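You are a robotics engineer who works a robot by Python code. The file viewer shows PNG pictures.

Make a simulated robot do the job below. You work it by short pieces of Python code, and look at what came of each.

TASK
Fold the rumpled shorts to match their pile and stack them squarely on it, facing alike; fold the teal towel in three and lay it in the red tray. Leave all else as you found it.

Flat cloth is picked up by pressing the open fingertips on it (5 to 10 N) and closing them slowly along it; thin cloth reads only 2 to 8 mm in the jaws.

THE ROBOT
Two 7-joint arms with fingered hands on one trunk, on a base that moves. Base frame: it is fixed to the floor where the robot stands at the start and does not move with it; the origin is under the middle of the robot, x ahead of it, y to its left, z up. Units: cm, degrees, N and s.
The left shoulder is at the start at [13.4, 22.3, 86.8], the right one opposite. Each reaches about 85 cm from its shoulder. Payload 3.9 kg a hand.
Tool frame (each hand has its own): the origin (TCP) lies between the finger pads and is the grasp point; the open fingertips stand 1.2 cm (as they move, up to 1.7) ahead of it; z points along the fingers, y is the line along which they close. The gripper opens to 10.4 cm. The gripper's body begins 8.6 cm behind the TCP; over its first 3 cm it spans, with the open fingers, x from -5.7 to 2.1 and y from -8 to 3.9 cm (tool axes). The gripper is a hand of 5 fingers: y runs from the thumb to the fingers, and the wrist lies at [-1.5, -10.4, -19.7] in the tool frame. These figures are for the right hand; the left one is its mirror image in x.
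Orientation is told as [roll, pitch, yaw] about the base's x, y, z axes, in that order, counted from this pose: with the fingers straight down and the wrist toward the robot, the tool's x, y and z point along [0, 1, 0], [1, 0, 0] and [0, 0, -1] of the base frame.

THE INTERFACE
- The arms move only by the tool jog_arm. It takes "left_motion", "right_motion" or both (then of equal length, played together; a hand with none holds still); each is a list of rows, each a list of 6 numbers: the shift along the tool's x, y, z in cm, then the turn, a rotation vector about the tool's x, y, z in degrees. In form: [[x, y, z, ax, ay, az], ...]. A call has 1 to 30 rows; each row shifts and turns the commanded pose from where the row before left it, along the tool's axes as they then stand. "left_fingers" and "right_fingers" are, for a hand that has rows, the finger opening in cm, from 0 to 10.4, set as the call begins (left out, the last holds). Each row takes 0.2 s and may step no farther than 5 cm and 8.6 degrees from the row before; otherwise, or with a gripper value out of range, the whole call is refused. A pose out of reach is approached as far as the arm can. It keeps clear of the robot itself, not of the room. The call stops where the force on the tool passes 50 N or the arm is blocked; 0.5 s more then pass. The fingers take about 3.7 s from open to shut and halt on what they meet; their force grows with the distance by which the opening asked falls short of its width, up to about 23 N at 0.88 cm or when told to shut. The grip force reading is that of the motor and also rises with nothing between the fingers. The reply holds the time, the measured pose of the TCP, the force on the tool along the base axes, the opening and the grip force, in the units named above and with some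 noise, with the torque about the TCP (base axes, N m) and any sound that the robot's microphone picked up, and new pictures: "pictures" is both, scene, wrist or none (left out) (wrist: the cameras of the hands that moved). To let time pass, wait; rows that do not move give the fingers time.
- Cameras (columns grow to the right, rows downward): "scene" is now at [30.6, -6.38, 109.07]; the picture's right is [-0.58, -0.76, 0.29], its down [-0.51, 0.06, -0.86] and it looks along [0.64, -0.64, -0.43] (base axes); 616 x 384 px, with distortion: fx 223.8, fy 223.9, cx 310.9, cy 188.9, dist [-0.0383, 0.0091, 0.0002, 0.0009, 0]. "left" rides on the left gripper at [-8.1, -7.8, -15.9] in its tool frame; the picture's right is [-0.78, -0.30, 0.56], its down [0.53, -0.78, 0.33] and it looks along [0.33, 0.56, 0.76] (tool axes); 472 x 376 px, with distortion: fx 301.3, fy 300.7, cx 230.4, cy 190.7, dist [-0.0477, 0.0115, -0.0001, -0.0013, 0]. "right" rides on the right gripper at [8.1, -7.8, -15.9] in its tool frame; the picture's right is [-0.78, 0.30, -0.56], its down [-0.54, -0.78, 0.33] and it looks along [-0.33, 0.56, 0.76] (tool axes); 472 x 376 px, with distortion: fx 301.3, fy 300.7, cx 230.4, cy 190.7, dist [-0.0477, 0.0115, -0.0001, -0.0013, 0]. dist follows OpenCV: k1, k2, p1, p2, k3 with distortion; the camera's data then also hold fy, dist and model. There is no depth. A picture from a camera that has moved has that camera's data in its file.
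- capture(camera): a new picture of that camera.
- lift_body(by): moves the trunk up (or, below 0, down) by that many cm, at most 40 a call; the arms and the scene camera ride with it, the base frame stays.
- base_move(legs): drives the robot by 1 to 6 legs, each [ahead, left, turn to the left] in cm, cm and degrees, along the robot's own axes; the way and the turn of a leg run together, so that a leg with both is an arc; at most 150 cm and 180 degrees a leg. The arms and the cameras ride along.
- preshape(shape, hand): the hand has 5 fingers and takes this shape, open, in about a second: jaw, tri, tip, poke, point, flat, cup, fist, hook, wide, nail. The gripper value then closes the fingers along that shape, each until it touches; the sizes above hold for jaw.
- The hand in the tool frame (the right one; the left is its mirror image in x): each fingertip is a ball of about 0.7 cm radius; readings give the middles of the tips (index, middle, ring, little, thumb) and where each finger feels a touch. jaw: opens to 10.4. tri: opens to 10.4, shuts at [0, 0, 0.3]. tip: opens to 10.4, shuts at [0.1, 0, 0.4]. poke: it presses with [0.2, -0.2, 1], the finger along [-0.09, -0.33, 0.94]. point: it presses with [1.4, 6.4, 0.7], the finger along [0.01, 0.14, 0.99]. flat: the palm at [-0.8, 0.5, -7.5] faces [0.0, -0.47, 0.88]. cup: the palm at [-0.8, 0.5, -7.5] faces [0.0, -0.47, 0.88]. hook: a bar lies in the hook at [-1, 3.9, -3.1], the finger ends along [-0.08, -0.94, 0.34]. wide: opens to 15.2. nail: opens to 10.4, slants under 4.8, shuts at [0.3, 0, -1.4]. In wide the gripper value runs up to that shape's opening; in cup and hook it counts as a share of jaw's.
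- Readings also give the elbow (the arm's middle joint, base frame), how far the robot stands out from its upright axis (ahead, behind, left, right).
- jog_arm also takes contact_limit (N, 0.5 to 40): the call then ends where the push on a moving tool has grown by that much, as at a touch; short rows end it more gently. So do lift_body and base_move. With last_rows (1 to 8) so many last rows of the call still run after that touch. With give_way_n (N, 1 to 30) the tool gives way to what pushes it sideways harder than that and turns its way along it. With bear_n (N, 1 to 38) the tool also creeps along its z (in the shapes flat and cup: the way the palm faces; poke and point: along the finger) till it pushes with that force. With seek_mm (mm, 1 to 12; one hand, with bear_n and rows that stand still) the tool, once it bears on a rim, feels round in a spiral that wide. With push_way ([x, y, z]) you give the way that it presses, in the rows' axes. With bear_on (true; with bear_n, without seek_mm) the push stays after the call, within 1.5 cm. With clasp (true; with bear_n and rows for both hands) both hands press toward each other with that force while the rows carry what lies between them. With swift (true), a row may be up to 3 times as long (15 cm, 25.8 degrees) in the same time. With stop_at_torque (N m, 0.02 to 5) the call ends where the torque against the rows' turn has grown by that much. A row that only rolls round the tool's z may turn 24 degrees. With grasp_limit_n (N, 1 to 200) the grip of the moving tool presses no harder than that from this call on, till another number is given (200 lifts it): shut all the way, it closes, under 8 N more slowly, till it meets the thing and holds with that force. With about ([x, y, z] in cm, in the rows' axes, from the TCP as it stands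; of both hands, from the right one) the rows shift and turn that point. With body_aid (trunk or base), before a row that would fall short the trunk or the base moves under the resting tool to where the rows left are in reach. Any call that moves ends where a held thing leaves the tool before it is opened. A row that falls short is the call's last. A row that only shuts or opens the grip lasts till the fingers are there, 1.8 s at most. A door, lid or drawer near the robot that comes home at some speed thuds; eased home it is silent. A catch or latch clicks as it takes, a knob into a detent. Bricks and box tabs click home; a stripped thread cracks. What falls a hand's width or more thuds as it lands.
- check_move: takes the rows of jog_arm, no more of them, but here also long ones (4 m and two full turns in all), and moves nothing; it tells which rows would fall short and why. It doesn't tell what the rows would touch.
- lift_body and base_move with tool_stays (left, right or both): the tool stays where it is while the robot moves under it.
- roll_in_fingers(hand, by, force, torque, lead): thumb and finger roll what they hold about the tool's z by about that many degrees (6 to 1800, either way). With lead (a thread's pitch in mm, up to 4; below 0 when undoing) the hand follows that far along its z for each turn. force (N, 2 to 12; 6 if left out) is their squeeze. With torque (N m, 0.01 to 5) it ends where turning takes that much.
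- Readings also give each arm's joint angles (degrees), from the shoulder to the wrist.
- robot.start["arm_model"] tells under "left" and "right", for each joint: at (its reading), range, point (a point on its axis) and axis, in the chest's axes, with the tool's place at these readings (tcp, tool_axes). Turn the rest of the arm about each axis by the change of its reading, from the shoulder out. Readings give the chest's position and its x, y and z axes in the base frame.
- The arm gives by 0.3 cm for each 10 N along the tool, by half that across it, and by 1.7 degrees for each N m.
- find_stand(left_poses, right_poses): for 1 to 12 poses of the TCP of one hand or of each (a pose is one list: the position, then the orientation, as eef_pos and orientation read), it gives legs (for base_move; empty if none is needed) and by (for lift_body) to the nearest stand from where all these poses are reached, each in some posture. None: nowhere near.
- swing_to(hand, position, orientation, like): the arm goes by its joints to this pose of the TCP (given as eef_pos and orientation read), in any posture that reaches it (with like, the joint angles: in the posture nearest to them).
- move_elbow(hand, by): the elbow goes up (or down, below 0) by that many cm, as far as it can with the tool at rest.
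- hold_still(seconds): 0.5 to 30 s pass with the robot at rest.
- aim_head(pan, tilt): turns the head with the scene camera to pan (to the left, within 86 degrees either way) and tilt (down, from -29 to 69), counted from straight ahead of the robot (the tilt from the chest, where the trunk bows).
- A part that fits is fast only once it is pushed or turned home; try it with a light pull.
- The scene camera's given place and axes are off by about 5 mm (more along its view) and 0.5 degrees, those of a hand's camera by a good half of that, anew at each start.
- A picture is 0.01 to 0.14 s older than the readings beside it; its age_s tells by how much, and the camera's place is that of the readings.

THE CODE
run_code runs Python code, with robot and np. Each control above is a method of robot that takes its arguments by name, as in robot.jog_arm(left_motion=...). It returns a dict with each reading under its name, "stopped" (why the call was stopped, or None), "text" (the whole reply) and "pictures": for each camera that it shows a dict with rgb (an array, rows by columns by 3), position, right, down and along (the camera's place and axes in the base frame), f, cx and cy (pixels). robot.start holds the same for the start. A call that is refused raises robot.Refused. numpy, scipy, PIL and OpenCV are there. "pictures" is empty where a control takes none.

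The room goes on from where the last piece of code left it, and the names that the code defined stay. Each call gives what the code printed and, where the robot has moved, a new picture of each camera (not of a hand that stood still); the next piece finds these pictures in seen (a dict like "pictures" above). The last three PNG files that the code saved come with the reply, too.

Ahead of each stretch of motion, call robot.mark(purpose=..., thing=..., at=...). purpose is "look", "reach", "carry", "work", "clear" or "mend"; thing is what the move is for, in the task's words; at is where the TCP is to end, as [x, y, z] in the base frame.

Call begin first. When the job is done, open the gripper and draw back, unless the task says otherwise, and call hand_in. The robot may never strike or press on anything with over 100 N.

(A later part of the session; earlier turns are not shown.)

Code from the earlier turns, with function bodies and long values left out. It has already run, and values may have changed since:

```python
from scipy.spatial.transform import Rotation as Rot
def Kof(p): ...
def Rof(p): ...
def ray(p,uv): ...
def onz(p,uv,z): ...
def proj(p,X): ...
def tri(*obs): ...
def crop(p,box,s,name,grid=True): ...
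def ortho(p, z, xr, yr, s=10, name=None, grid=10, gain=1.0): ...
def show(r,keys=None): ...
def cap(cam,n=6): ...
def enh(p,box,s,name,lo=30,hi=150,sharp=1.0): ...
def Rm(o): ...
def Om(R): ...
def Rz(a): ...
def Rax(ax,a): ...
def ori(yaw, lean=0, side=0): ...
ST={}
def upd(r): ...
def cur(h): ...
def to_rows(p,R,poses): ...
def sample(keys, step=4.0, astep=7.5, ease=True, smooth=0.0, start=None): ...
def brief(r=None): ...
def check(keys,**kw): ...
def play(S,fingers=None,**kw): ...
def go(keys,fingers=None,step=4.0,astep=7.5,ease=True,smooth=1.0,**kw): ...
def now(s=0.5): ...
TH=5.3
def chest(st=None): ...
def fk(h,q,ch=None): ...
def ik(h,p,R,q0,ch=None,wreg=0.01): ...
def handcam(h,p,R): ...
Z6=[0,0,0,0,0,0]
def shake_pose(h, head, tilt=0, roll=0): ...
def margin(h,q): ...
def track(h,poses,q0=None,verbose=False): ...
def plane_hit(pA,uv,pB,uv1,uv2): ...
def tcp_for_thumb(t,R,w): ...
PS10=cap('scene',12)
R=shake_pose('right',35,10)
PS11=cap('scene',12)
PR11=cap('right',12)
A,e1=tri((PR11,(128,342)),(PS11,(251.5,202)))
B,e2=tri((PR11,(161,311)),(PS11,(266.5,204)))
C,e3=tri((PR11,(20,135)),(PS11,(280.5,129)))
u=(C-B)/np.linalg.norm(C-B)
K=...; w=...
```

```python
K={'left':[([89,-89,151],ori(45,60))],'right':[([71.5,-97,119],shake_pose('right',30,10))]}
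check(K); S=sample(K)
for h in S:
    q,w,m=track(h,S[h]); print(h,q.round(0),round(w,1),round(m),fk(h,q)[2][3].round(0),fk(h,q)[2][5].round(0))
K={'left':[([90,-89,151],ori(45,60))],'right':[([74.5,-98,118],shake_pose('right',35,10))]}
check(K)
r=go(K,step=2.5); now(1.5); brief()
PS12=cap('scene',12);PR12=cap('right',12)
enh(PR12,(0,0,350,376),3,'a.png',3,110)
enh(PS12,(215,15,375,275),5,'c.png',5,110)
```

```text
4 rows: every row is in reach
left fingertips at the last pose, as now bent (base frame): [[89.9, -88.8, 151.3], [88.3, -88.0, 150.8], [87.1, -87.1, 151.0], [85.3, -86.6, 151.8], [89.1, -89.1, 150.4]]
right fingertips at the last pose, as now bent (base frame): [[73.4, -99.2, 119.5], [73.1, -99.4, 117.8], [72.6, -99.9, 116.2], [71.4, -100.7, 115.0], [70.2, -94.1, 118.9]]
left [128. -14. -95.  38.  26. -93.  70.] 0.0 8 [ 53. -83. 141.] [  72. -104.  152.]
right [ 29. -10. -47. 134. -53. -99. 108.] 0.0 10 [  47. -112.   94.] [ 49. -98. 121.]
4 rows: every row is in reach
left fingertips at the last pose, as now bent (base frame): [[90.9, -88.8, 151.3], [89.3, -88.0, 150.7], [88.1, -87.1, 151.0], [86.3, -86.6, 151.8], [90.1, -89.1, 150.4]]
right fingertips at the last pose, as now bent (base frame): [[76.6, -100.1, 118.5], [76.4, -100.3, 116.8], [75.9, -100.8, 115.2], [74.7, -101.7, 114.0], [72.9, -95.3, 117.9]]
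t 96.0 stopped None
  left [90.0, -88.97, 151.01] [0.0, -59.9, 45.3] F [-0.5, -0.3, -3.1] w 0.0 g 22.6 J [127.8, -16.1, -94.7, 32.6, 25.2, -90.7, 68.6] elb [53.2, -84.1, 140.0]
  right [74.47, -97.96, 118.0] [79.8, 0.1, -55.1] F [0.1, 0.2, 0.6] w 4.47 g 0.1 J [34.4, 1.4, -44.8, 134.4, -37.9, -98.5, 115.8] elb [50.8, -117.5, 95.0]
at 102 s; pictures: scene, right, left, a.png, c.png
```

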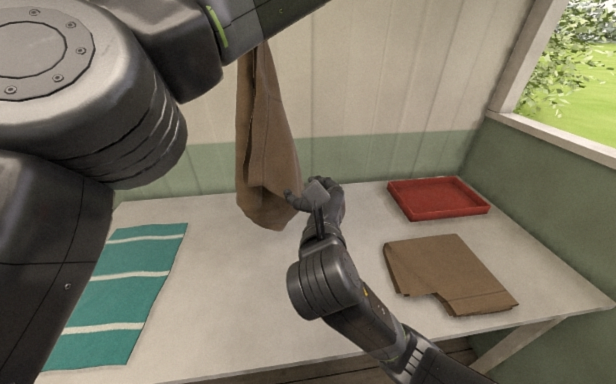

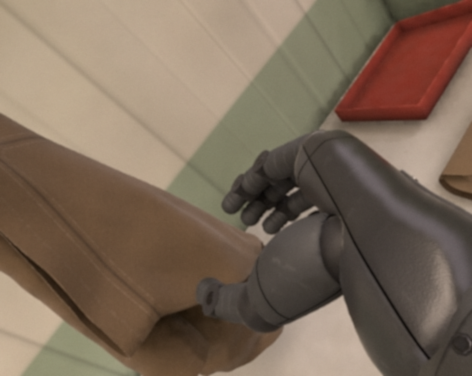

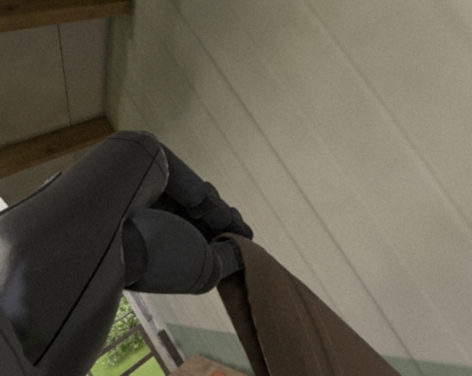

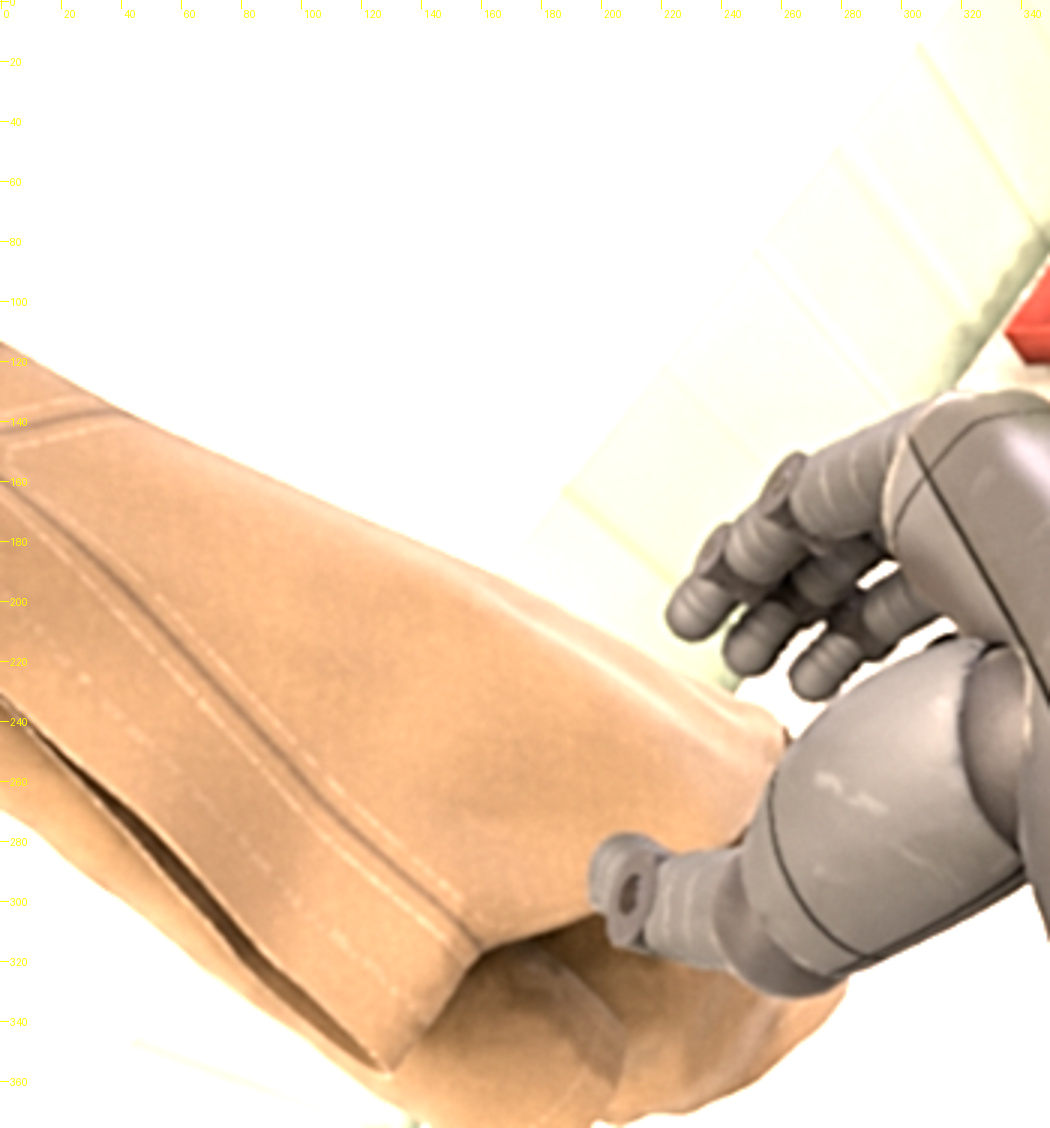

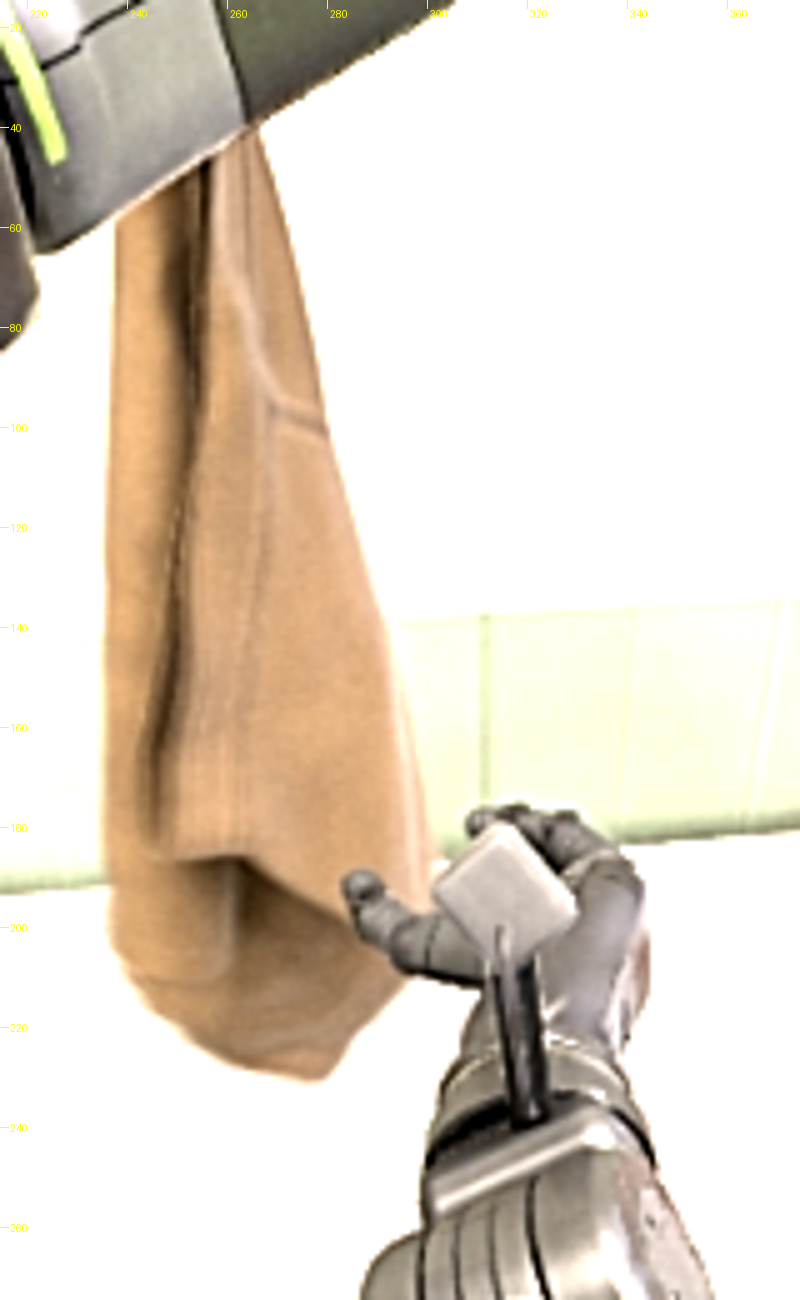

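```python
now(3)
PS12=cap('scene',6);PR12=cap('right',6)
enh(PR12,(0,100,300,376),4,'a.png',3,110)
enh(PS12,(215,60,335,250),7,'c.png',5,110)
```

```text
at 104 s; pictures: scene, a.png, c.png
```

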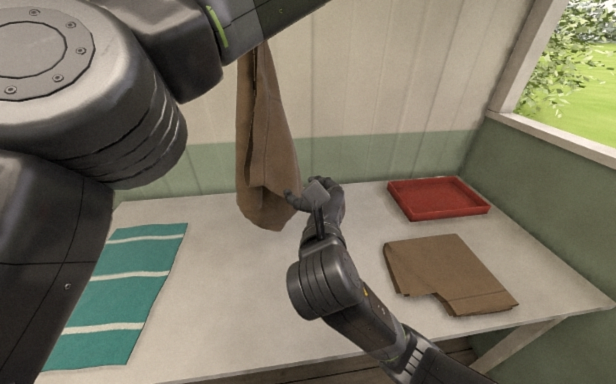

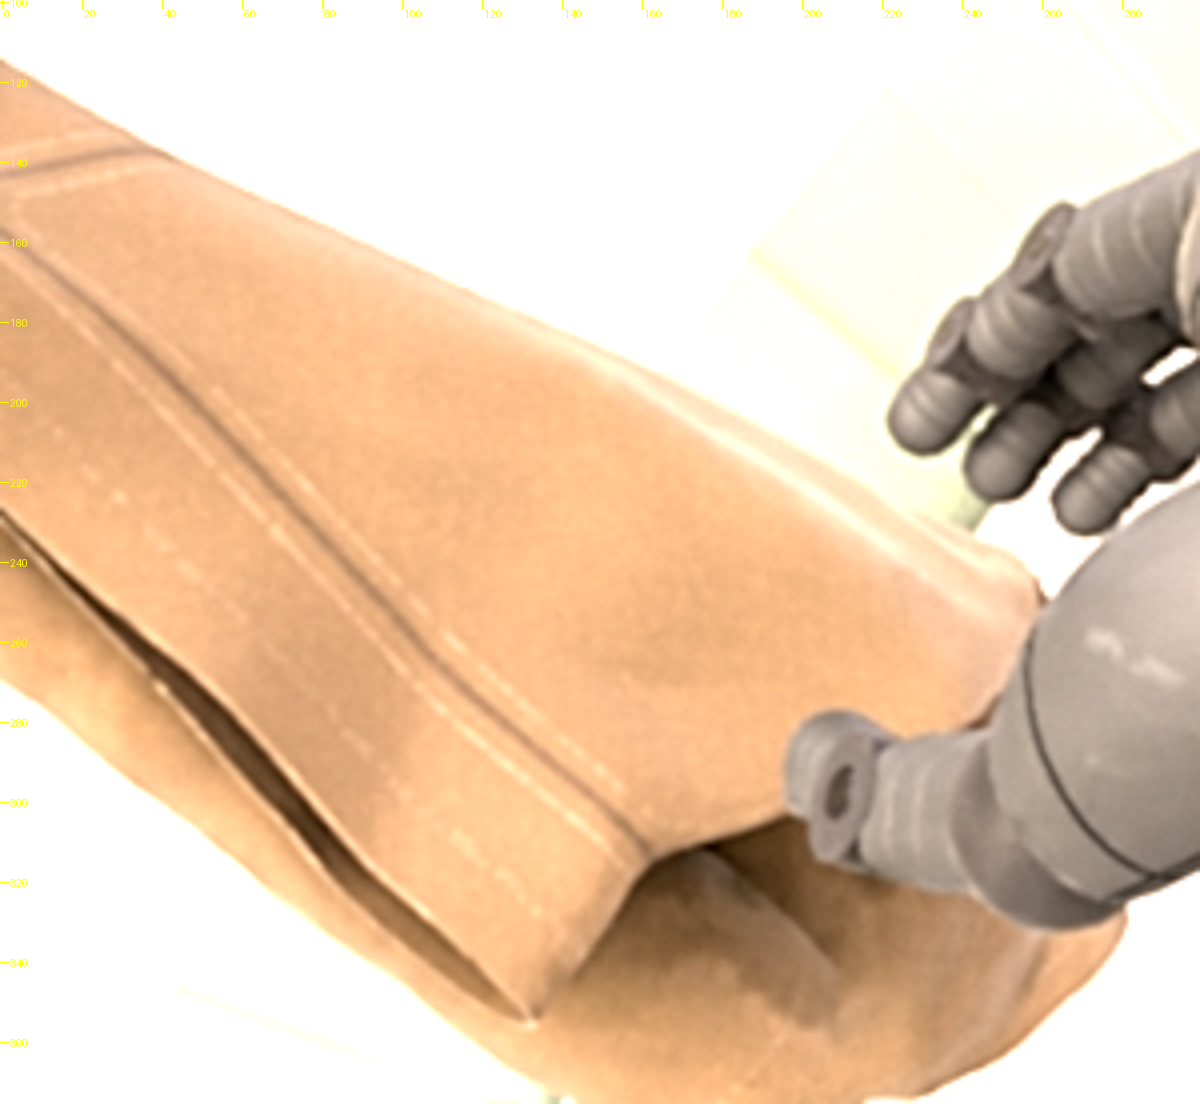

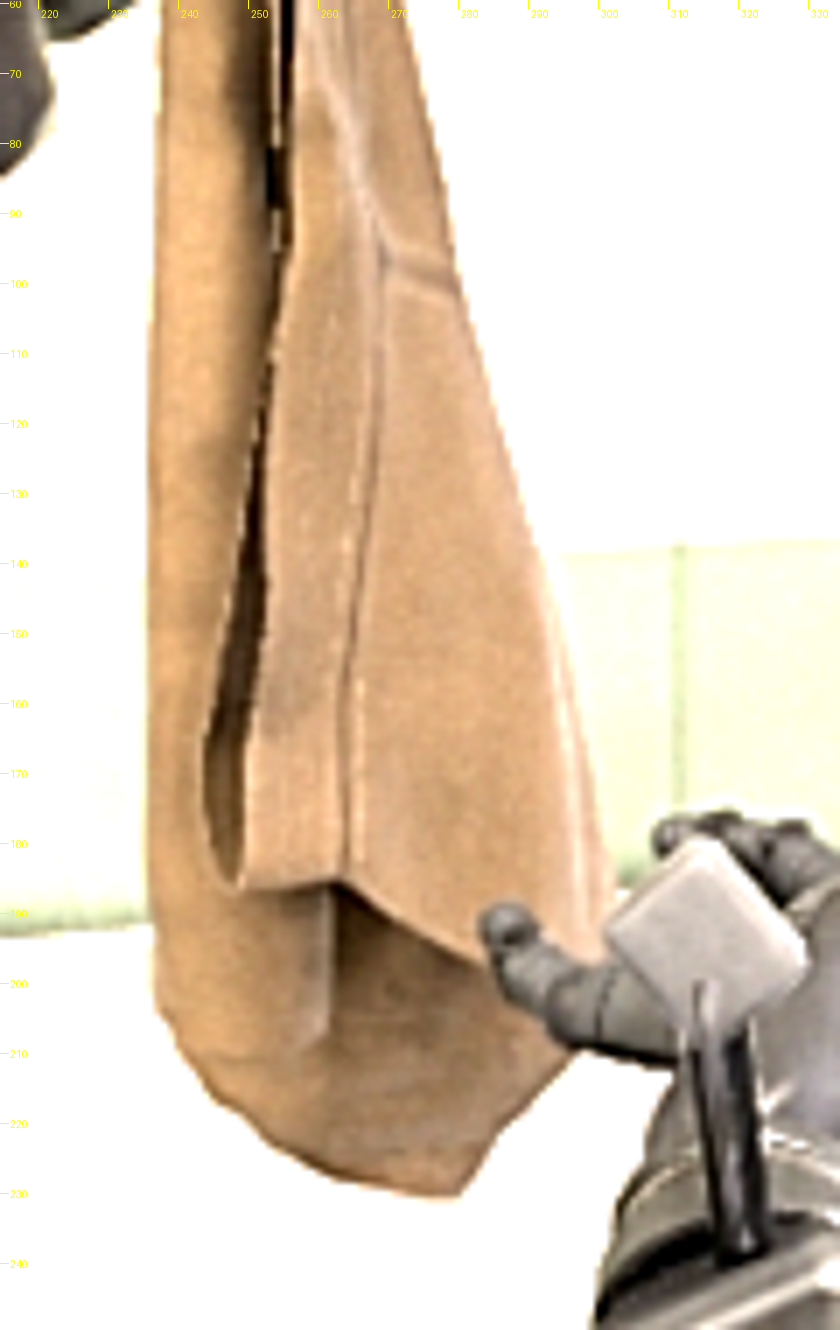

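```python
A,e1=tri((PR12,(132,355)),(PS12,(248,186.5)));B,e2=tri((PR12,(162,313)),(PS12,(263.5,185)))
print(A,e1,B,e2,np.linalg.norm(A-B))
w=B-A;print(w/np.linalg.norm(w),np.degrees(np.arctan2(w[1],w[0])))
def epi(pA,uv,pB,poly):
    # point on the ray of pA whose picture in pB lies nearest the polyline
    d=ray(pA,uv)[0];o=np.array(pA['position']);ts=np.arange(10,110,0.05);X=o+ts[:,None]*d;U=proj(pB,X)
    poly=np.array(poly,float);Q=np.vstack([np.linspace(poly[i],poly[i+1],60) for i in range(len(poly)-1)])
    D=np.linalg.norm(U[:,None]-Q[None],axis=2).min(1);i=D.argmin();return X[i],round(D[i],1)
fr=[(256,95),(253,115),(252.5,145),(249.5,168),(249,185)];bk=[(253,110),(249,137),(243.5,168),(245,180),(248,186)];sm=[(269,96),(268,125),(263.5,160),(263.5,185)]
for uv in((110,335),(85,310),(55,277),(20,244)):print('front',epi(PR12,uv,PS12,fr))
for uv in((110,342),(85,322),(55,288)):print('back',epi(PR12,uv,PS12,bk))
for uv in((140,292),(105,260),(55,207)):print('seam',epi(PR12,uv,PS12,sm))
print('side',epi(PR12,(195,303),PS12,[(263.5,185),(272,193),(283,198)]))
print('behind',epi(PR12,(50,305),PS12,[(236,100),(236,200)]),epi(PR12,(170,370),PS12,[(240,210),(258,208)]),tri((PR12,(208,355)),(PS12,(260,208))))
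```

```text
[ 78.   -86.52 115.89] [2.5, 0.9] [ 79.82 -89.6  114.98] [3.0, 1.1] 3.6993263924751107
[ 0.49 -0.83 -0.24] -59.356846987123575
front (array([ 78.45, -87.11, 118.42]), np.float64(0.1))
front (array([ 79.43, -87.49, 120.8 ]), np.float64(0.2))
front (array([ 80.43, -88.2 , 123.78]), np.float64(0.0))
front (array([ 81.66, -88.57, 126.88]), np.float64(0.1))
back (array([ 80.09, -85.54, 117.16]), np.float64(0.0))
back (array([ 80.96, -85.71, 119.57]), np.float64(0.0))
back (array([ 81.85, -86.68, 122.92]), np.float64(0.2))
seam (array([ 81.78, -89.57, 117.09]), np.float64(0.2))
seam (array([ 83.01, -90.03, 120.9 ]), np.float64(0.2))
seam (array([ 84.21, -91.27, 126.44]), np.float64(0.1))
side (array([ 86.69, -89.27, 108.35]), np.float64(0.0))
behind (array([ 84.84, -83.46, 121.54]), np.float64(0.4)) (array([ 87.81, -80.09, 104.06]), np.float64(9.7)) (array([ 80.85, -87.54, 107.17]), [2.0, 0.8])
at 104 s; pictures: none, as the robot has not moved
```

```python
G=np.array([80.9,-87.7,117.0])
for hd,t in((0,12),(8,12),(15,12),(0,0),(8,0),(-8,0)):
    R=shake_pose('right',hd,t)
    K={'right':[(G-6*R[:,2],R),(G,R)]}; S=sample(K); h='right'
    q,w,m=track(h,S[h]); print(hd,t,q.round(0),round(w,1),round(m),fk(h,q)[2][3].round(0),fk(h,q)[2][5].round(0))
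    print(robot.check_move(**{h+'_motion':to_rows(*cur(h),S[h]) for h in S})['text'].split('\nright fingertips')[0])
```

```text
0 12 [  53.  -23.  -54.   78.  -59. -115.  141.] 1.5 0 [  54. -103.  104.] [ 61. -78. 119.]
right hand would fall short: row 5, 6 (row 5: the arm would meet the robot's body; short by 2.1 cm and 7.0 degrees; no clear posture reaches the last pose from here; it does with the base 0.0 cm ahead and 10.0 to the left; it does with the tool turned by [2.0, -11.0, 10.0] degrees about the base axes; with body_aid the robot looks for a place from which the rows are in reach)
8 12 [  48.  -23.  -50.   86.  -61. -108.  135.] 0.0 0 [  53. -104.  102.] [ 60. -80. 120.]
right hand would fall short: row 4, 5 (row 4: the arm would meet the robot's body; short by 0.6 cm and 2.0 degrees; the last pose is in reach with the trunk moved by 5.0 cm; with body_aid the robot looks for a place from which the rows are in reach)
15 12 [  45.  -20.  -50.   93.  -58. -102.  132.] 0.0 2 [  52. -105.  101.] [ 59. -83. 120.]
every row is in reach
0 0 [  49.  -23.  -55.   76.  -69. -109.  150.] 0.0 0 [  53. -103.  103.] [ 61. -77. 115.]
right hand would fall short: row 5, 6 (row 5: the arm would meet the robot's body; short by 0.7 cm and 2.0 degrees; no clear posture reaches the last pose from here; it does with the base 7.1 cm ahead and 7.1 to the left; it does with the tool turned by [0.0, 0.0, 15.0] degrees about the base axes; with body_aid the robot looks for a place from which the rows are in reach)
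8 0 [  43.  -21.  -53.   85.  -70. -100.  146.] 0.0 2 [  52. -105.  100.] [ 60. -80. 115.]
every row is in reach
-8 0 [  53.  -23.  -58.   70.  -67. -115.  153.] 1.9 0 [  54. -103.  104.] [ 62. -76. 115.]
right hand would fall short: row 5, 6, 7 (row 5: the arm would meet the robot's body; short by 0.6 cm and 2.0 degrees; no clear posture reaches the last pose from here; it does with the base 0.0 cm ahead and 10.0 to the left; it does with the tool turned by [0.0, 0.0, 15.0] degrees about the base axes; with body_aid the robot looks for a place from which the rows are in reach)
at 104 s; pictures: scene
```

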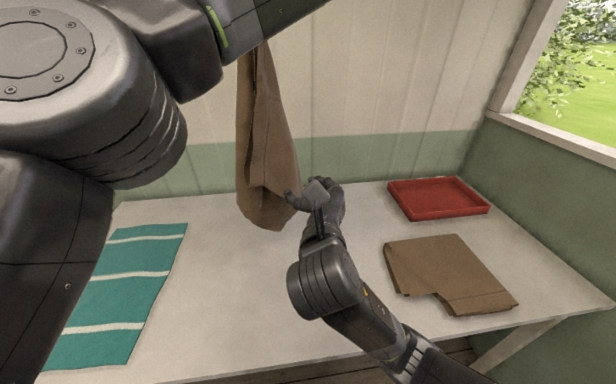

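```python
RR=shake_pose('right',9,0)
G=np.array([82.0,-86.9,117.0])
K={'right':[(G-6.5*RR[:,2]+[0,0.3,0],RR),(G,RR)]}
check(K)
robot.mark(purpose="reach",thing="rumpled shorts (right waist corner)",at=G.tolist())
r=go(K,step=[2.5,1.5],smooth=0.8); now(0.6); brief()
PS13=cap('scene',6);PR13=cap('right',6)
enh(PR13,(50,100,350,376),4,'a.png',3,110)
enh(PS13,(215,110,315,230),9,'c.png',5,110)
```

```text
7 rows: every row is in reach
right fingertips at the last pose, as now bent (base frame): [[82.8, -89.7, 117.6], [82.9, -89.8, 115.9], [82.5, -90.0, 114.2], [81.3, -90.3, 112.7], [81.8, -83.8, 117.0]]
t 107.9 stopped None
  left [90.0, -88.87, 151.01] [-0.1, -59.9, 45.3] F [-0.5, 0.0, -2.9] w 0.0 g 22.8 J [127.9, -15.9, -94.7, 33.0, 25.2, -90.9, 68.7] elb [53.2, -84.0, 140.1]
  right [82.0, -86.81, 116.95] [89.9, 0.0, -80.8] F [0.2, 0.1, 0.6] w 4.47 g 0.0 J [59.6, -12.9, -68.2, 82.8, -46.3, -114.0, 156.9] elb [58.0, -108.3, 105.9]
at 108 s; pictures: scene, right, a.png, c.png
```

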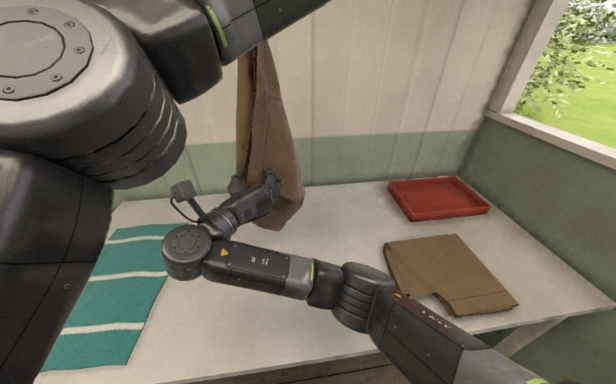

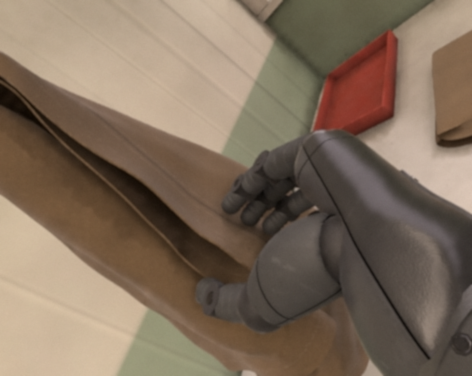

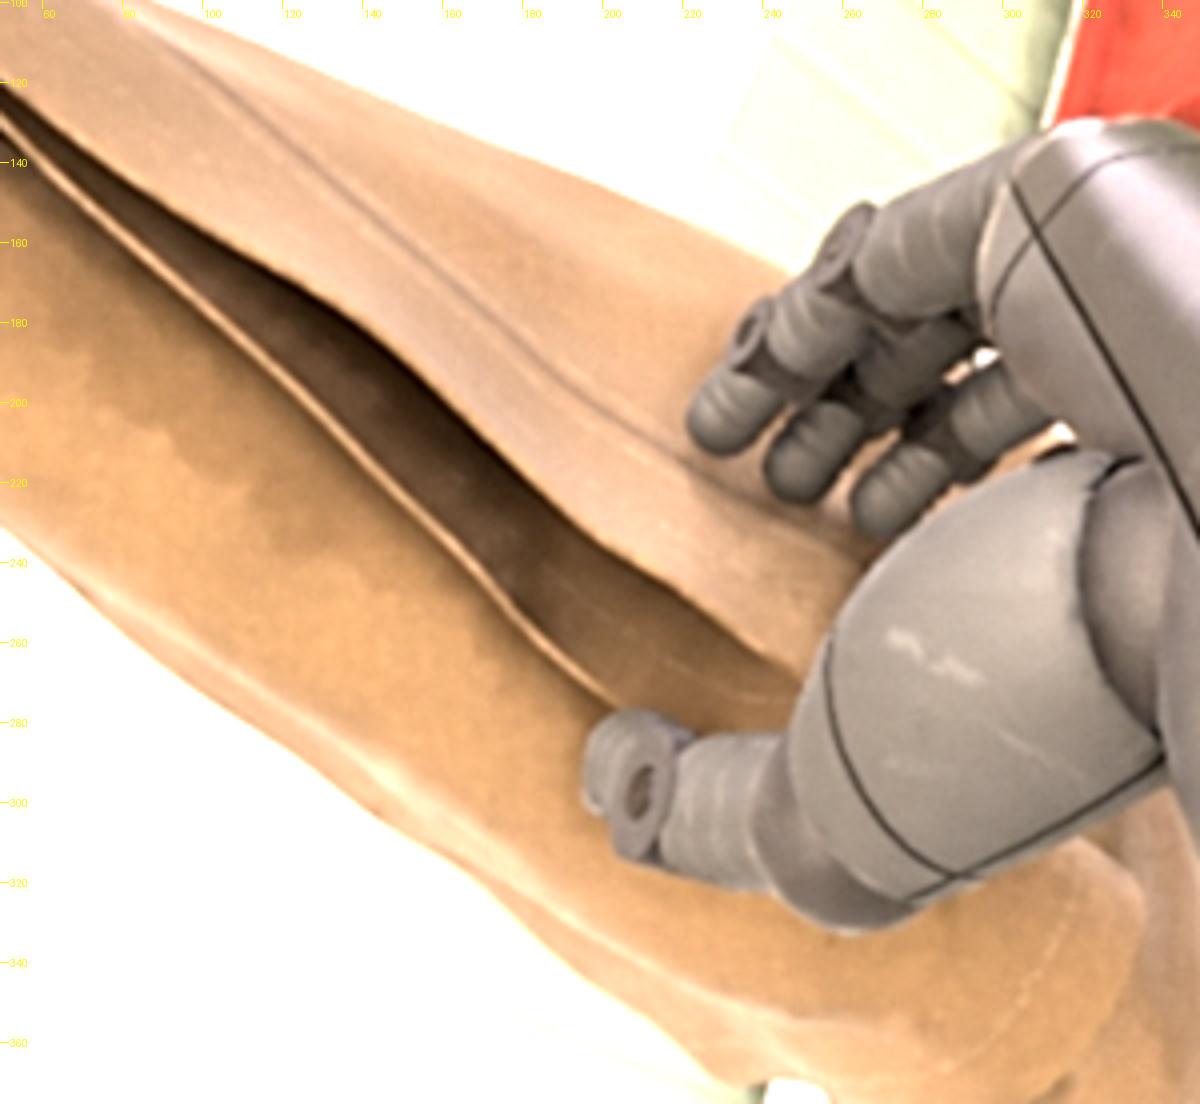

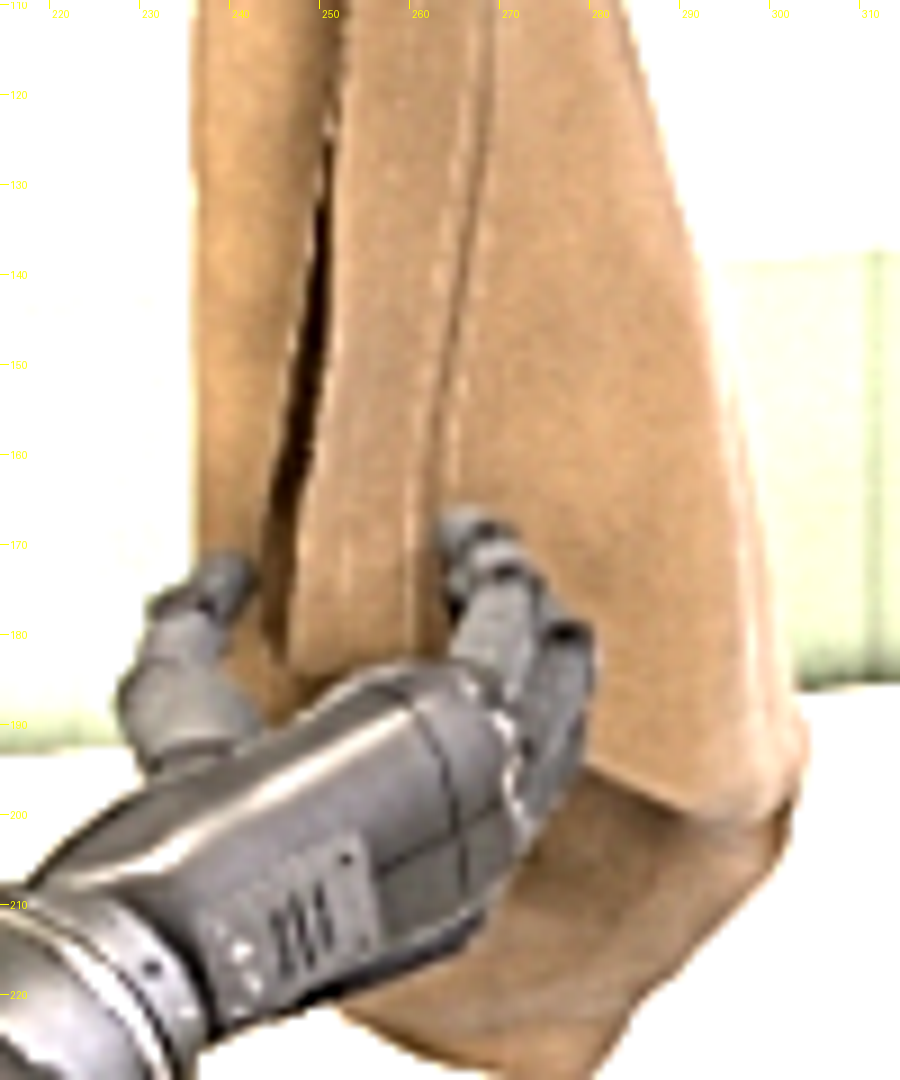

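```python
bk=[(249.5,135),(246,155),(243.5,172),(245,183)];fr=[(252.5,130),(250.5,153),(247.5,168),(247,184)]
for uv in((202,274),(178,250),(130,204)):print('back',epi(PR13,uv,PS13,bk))
for uv in((248,269),(215,244),(170,208)):print('front',epi(PR13,uv,PS13,fr))
p,R=cur('right');print(p+np.array(ST['right_fingertips'])@R.T)
print(tri((PR13,(207,288)),(PS13,(239.5,173.5))),tri((PR13,(230,204)),(PS13,(266,168))))
```

```text
back (array([ 83.46, -84.72, 117.15]), np.float64(0.1))
back (array([ 83.6 , -85.34, 119.29]), np.float64(0.1))
back (array([ 84.25, -86.5 , 123.26]), np.float64(0.1))
front (array([ 80.55, -85.76, 115.83]), np.float64(0.0))
front (array([ 80.94, -86.15, 118.28]), np.float64(0.1))
front (array([ 82.23, -87.  , 121.35]), np.float64(0.1))
[[ 82.89 -89.54 117.56]
 [ 82.88 -89.7  115.85]
 [ 82.47 -89.87 114.16]
 [ 81.37 -90.13 112.73]
 [ 81.84 -83.7  116.93]]
(array([ 81.74, -83.92, 117.03]), [3.3, 0.9]) (array([ 83.19, -89.91, 117.39]), [1.7, 0.5])
at 108 s; pictures: none, as the robot has not moved
```

```python
r=upd(robot.jog_arm(right_motion=[[0,0.15,0,0,0,0]]*3+[[-0.25,0,0,0,0,0]]*4+[Z6]*4,right_fingers=0))
brief(); print(ST['right_fingertips'])
PS14=cap('scene',4);PR14=cap('right',4)
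enh(PR14,(50,100,350,376),4,'a.png',3,110)
enh(PS14,(215,110,315,230),9,'c.png',5,110)
```

```text
t 111.6 stopped None
  left [90.01, -88.86, 151.0] [0.0, -59.9, 45.3] F [-0.6, 0.1, -3.7] w 0.0 g 24.1 J [127.9, -15.9, -94.7, 33.0, 25.2, -90.8, 68.7] elb [53.2, -84.0, 140.1]
  right [82.04, -87.33, 116.0] [89.9, 0.0, -80.8] F [0.1, -0.2, 1.5] w 0.0 g 22.7 J [59.8, -11.3, -70.0, 83.6, -44.7, -114.8, 158.7] elb [58.3, -109.1, 105.8]
[[0.75, 0.17, 0.39], [-1.32, -0.1, 0.32], [-2.87, -0.13, 0.04], [-4.32, 0.18, -1.18], [0.08, -0.79, 0.42]]
at 112 s; pictures: scene, right, a.png, c.png
```

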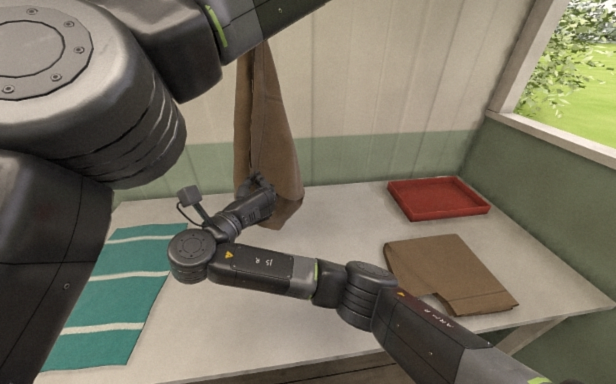

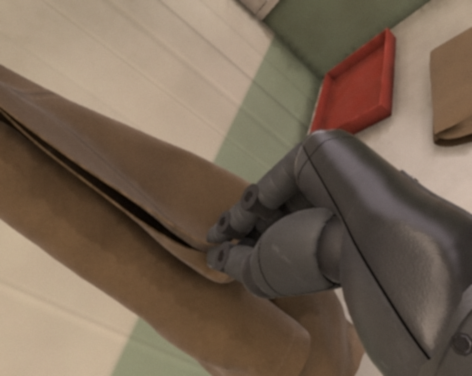

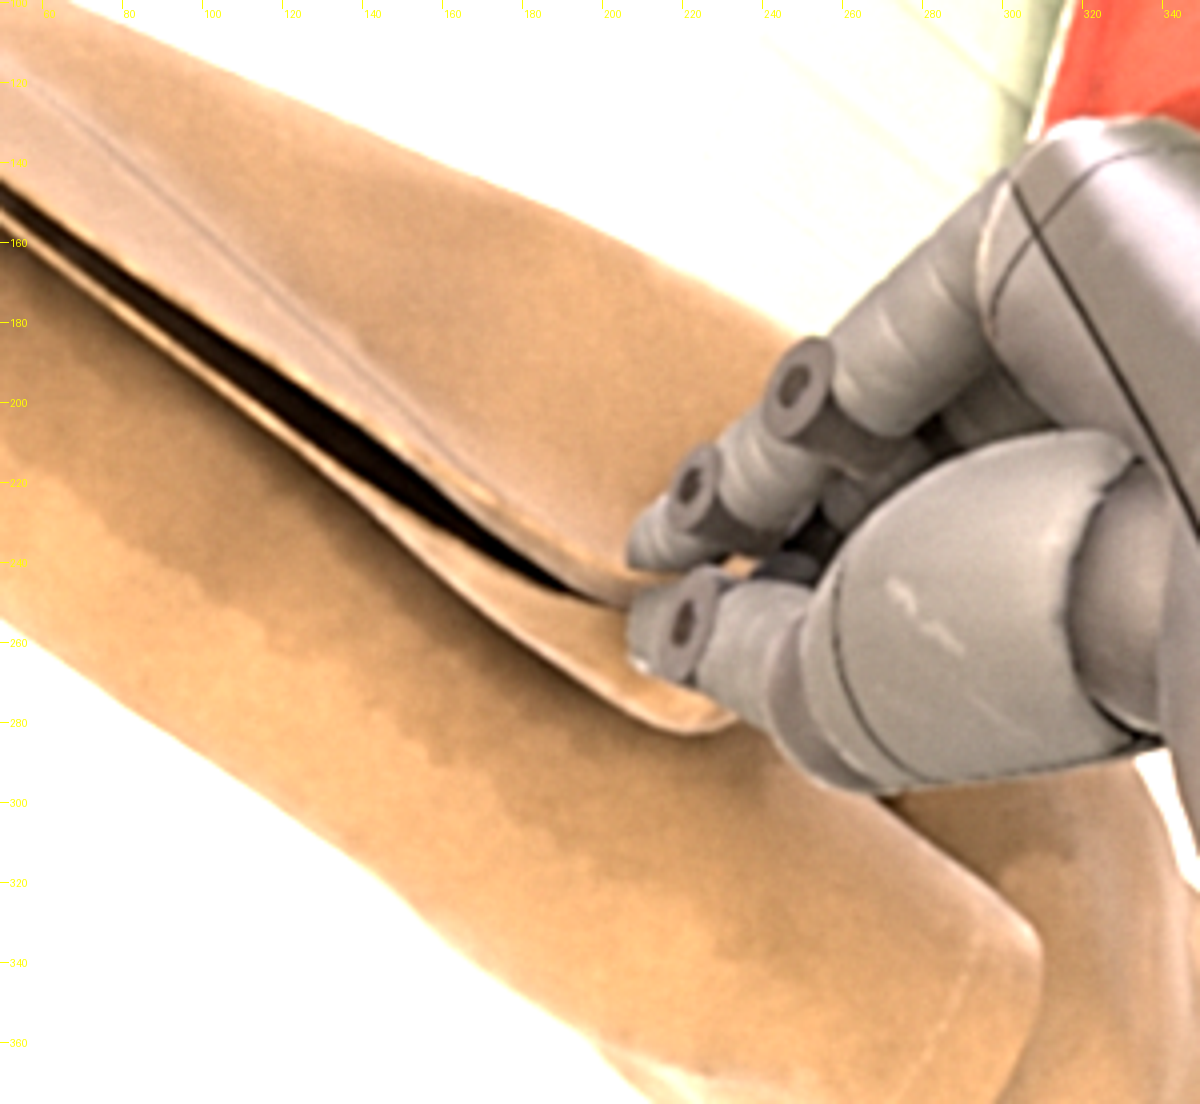

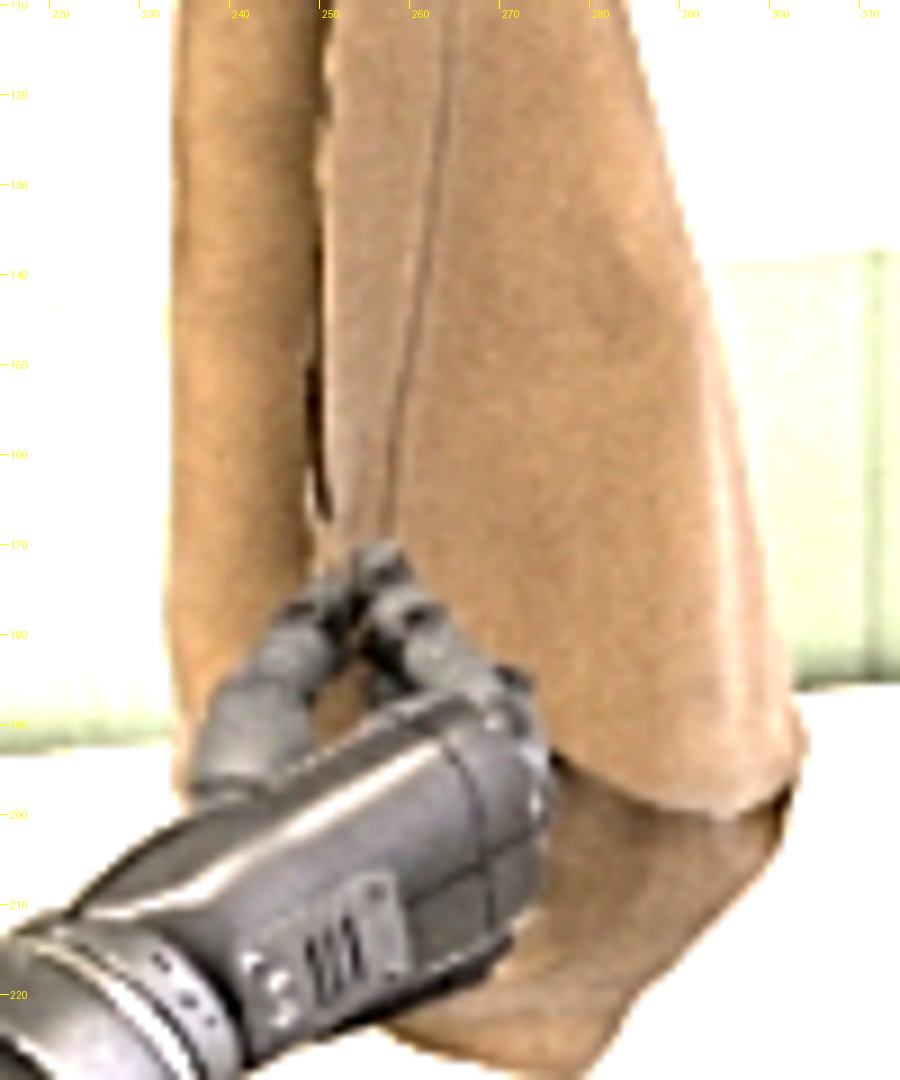

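```python
U=np.array([np.cos(np.radians(5.25)),np.sin(np.radians(5.25)),0]);V=np.array([-U[1],U[0],0]);O=np.array([54.85,-92,0.])
def T(u,v,z): return O+u*U+v*V+np.array([0,0,z])
def toT(p): p=np.array(p,float); return np.stack([(p-O)@U,(p-O)@V,p[...,2]],-1)
pl,Rl=cur('left');pr,Rr=cur('right')
K={'left':[([87,-81,146],ori(20,52)),(T(30,17.2,135),ori(-8,45))],'right':[([84,-101,120],Rot.from_matrix([Rr,ori(20,45)]).mean().as_matrix()),(T(30,-17.2,135),ori(20,45))]}
check(K); S=sample(K,smooth=3,step=3.5,astep=6.5)
print([round(float(np.linalg.norm(a[0]-b[0])),1) for a,b in zip(S['left'],S['right'])])
for h in S:
    q,w,m=track(h,S[h]); print(h,q.round(0),round(w,1),round(m),fk(h,q)[2][3].round(0),fk(h,q)[2][5].round(0))
robot.mark(purpose="work",thing="rumpled shorts (spread them by the waistband)",at=T(30,-17.2,135).round(1).tolist())
r=play(S); now(1.5); brief()
PS15=cap('scene',6)
enh(PS15,(175,55,395,275),5,'c.png',5,110)
```

```text
16 rows: every row is in reach
left fingertips at the last pose, as now bent (base frame): [[83.9, -72.8, 135.1], [83.4, -71.0, 134.7], [83.6, -69.5, 135.0], [83.1, -67.9, 136.0], [83.0, -72.3, 134.4]]
right fingertips at the last pose, as now bent (base frame): [[86.4, -105.6, 134.8], [86.8, -107.6, 134.7], [87.1, -109.1, 134.9], [87.0, -110.7, 136.0], [85.9, -106.4, 134.1]]
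[35.4, 34.4, 33.4, 32.7, 32.3, 32.0, 31.7, 31.4, 31.0, 30.6, 30.3, 30.1, 30.1, 30.5, 31.4, 32.6, 33.8, 34.4]
left [107.  56. -72. 107.  52. -55.  50.] 0.0 10 [ 44. -48. 128.] [ 62. -68. 142.]
right [ 84.  36. -41. 107.  39. -74.  39.] 0.0 5 [  60. -135.  120.] [  67. -115.  142.]
t 117.9 stopped None
  left [83.17, -72.1, 135.01] [0.0, -44.8, -8.1] F [-0.2, -0.4, -1.3] w 0.0 g 23.1 J [114.3, 56.6, -81.4, 106.7, 53.6, -51.3, 52.4] elb [42.9, -47.7, 129.5]
  right [86.24, -106.33, 134.95] [0.1, -45.1, 19.9] F [0.0, 0.3, -0.9] w 0.0 g 23.6 J [101.5, 45.8, -64.9, 107.6, 45.2, -63.1, 52.9] elb [57.2, -139.8, 126.7]
at 121 s; pictures: scene, right, left, c.png
```

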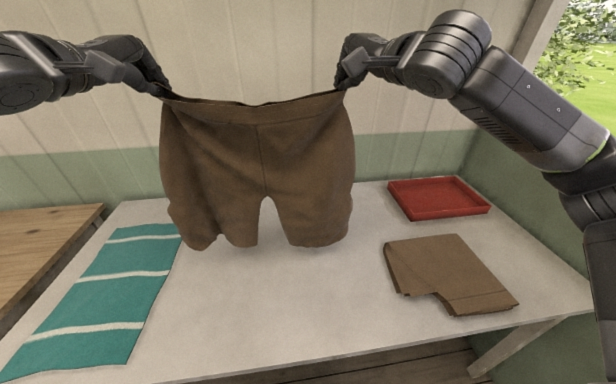

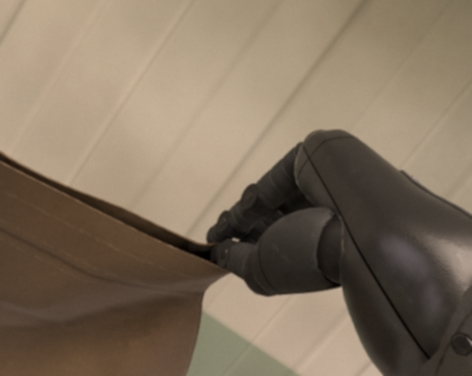

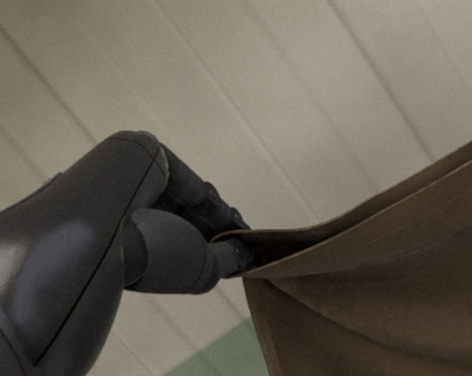

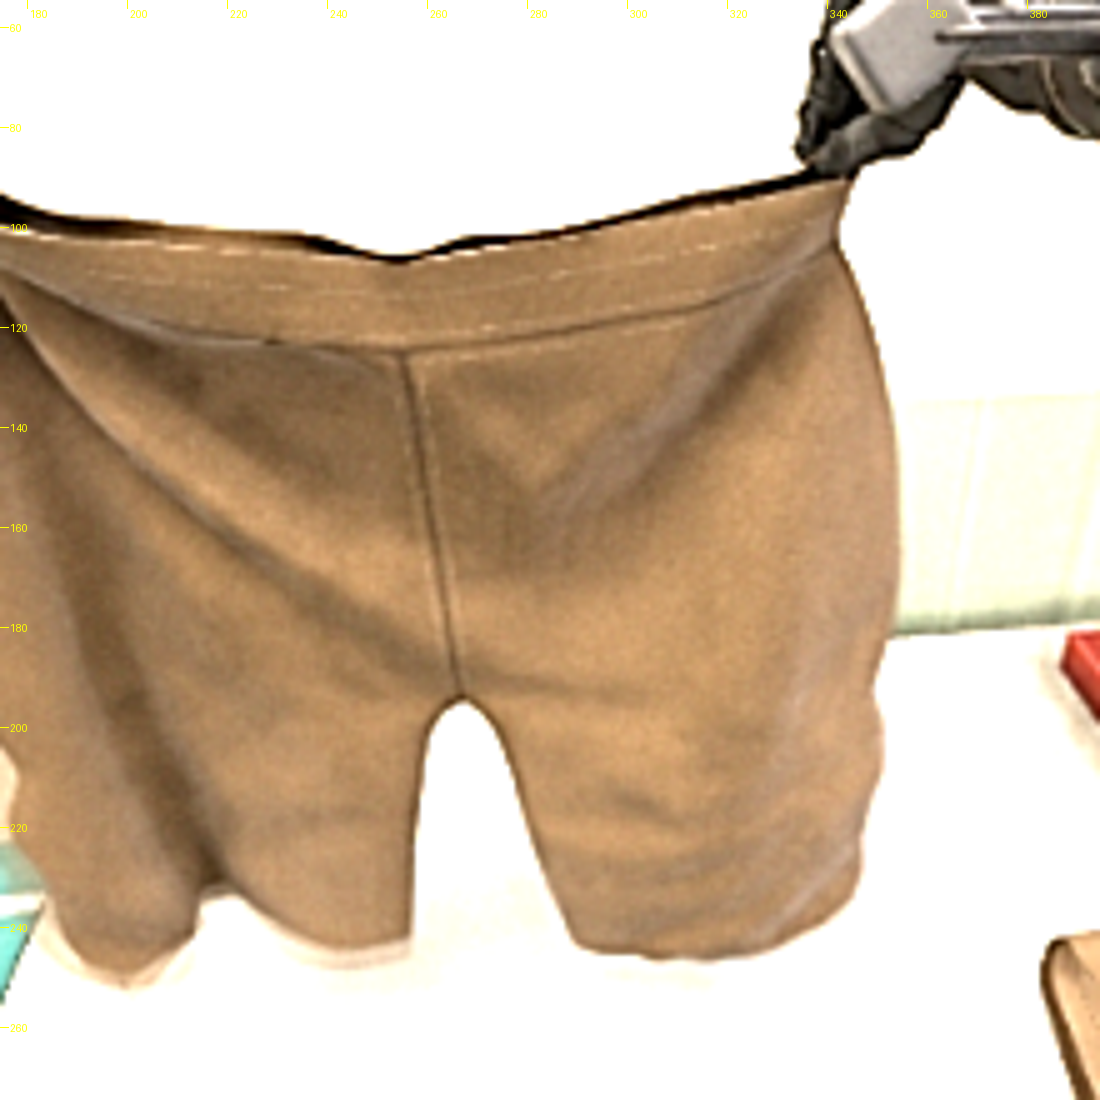

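```python
PS15=cap('scene',8)
def onplane(p,uv,X0,n):
    d=ray(p,uv);o=np.array(p['position']);return o+d*(((X0-o)@n)/(d@n))[:,None]
pts=[(254,106),(255,125),(267,194),(256,243),(291,244),(345,234),(199,250),(354,160),(160,160)]
print(toT(onplane(PS15,pts,T(31,0,0),U)))
enh(PS15,(140,75,370,265),6,'c.png',5,110)
def pose6(p,R): return [float(v) for v in np.r_[p,Om(R)]]
for u in(45,55,62,70):
    print(u,robot.find_stand(left_poses=[pose6(T(u,22,81.3),ori(TH))],right_poses=[pose6(T(u,-22,81.3),ori(TH))]))
```

```text
[[ 31.     0.56 130.66]
 [ 31.     0.91 126.58]
 [ 31.     0.38 107.49]
 [ 31.     5.97  88.56]
 [ 31.    -5.03  86.37]
 [ 31.   -23.01  88.47]
 [ 31.    23.68  87.93]
 [ 31.   -22.78 116.14]
 [ 31.    23.45 119.62]]
45 {'stopped': None, 'text': 'legs: [[15.0, 0.0, 0.0]]\nby: 0.0', 'legs': [[15.0, 0.0, 0.0]], 'by': 0.0, 'pictures': {}}
55 {'stopped': None, 'text': 'legs: [[15.0, 0.0, 0.0]]\nby: -20.0', 'legs': [[15.0, 0.0, 0.0]], 'by': -20.0, 'pictures': {}}
62 {'stopped': None, 'text': 'legs: [[30.0, 0.0, 0.0]]\nby: 0.0', 'legs': [[30.0, 0.0, 0.0]], 'by': 0.0, 'pictures': {}}
70 {'stopped': None, 'text': 'legs: [[30.0, 0.0, 0.0]]\nby: 0.0', 'legs': [[30.0, 0.0, 0.0]], 'by': 0.0, 'pictures': {}}
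at 122 s; pictures: scene, c.png
```

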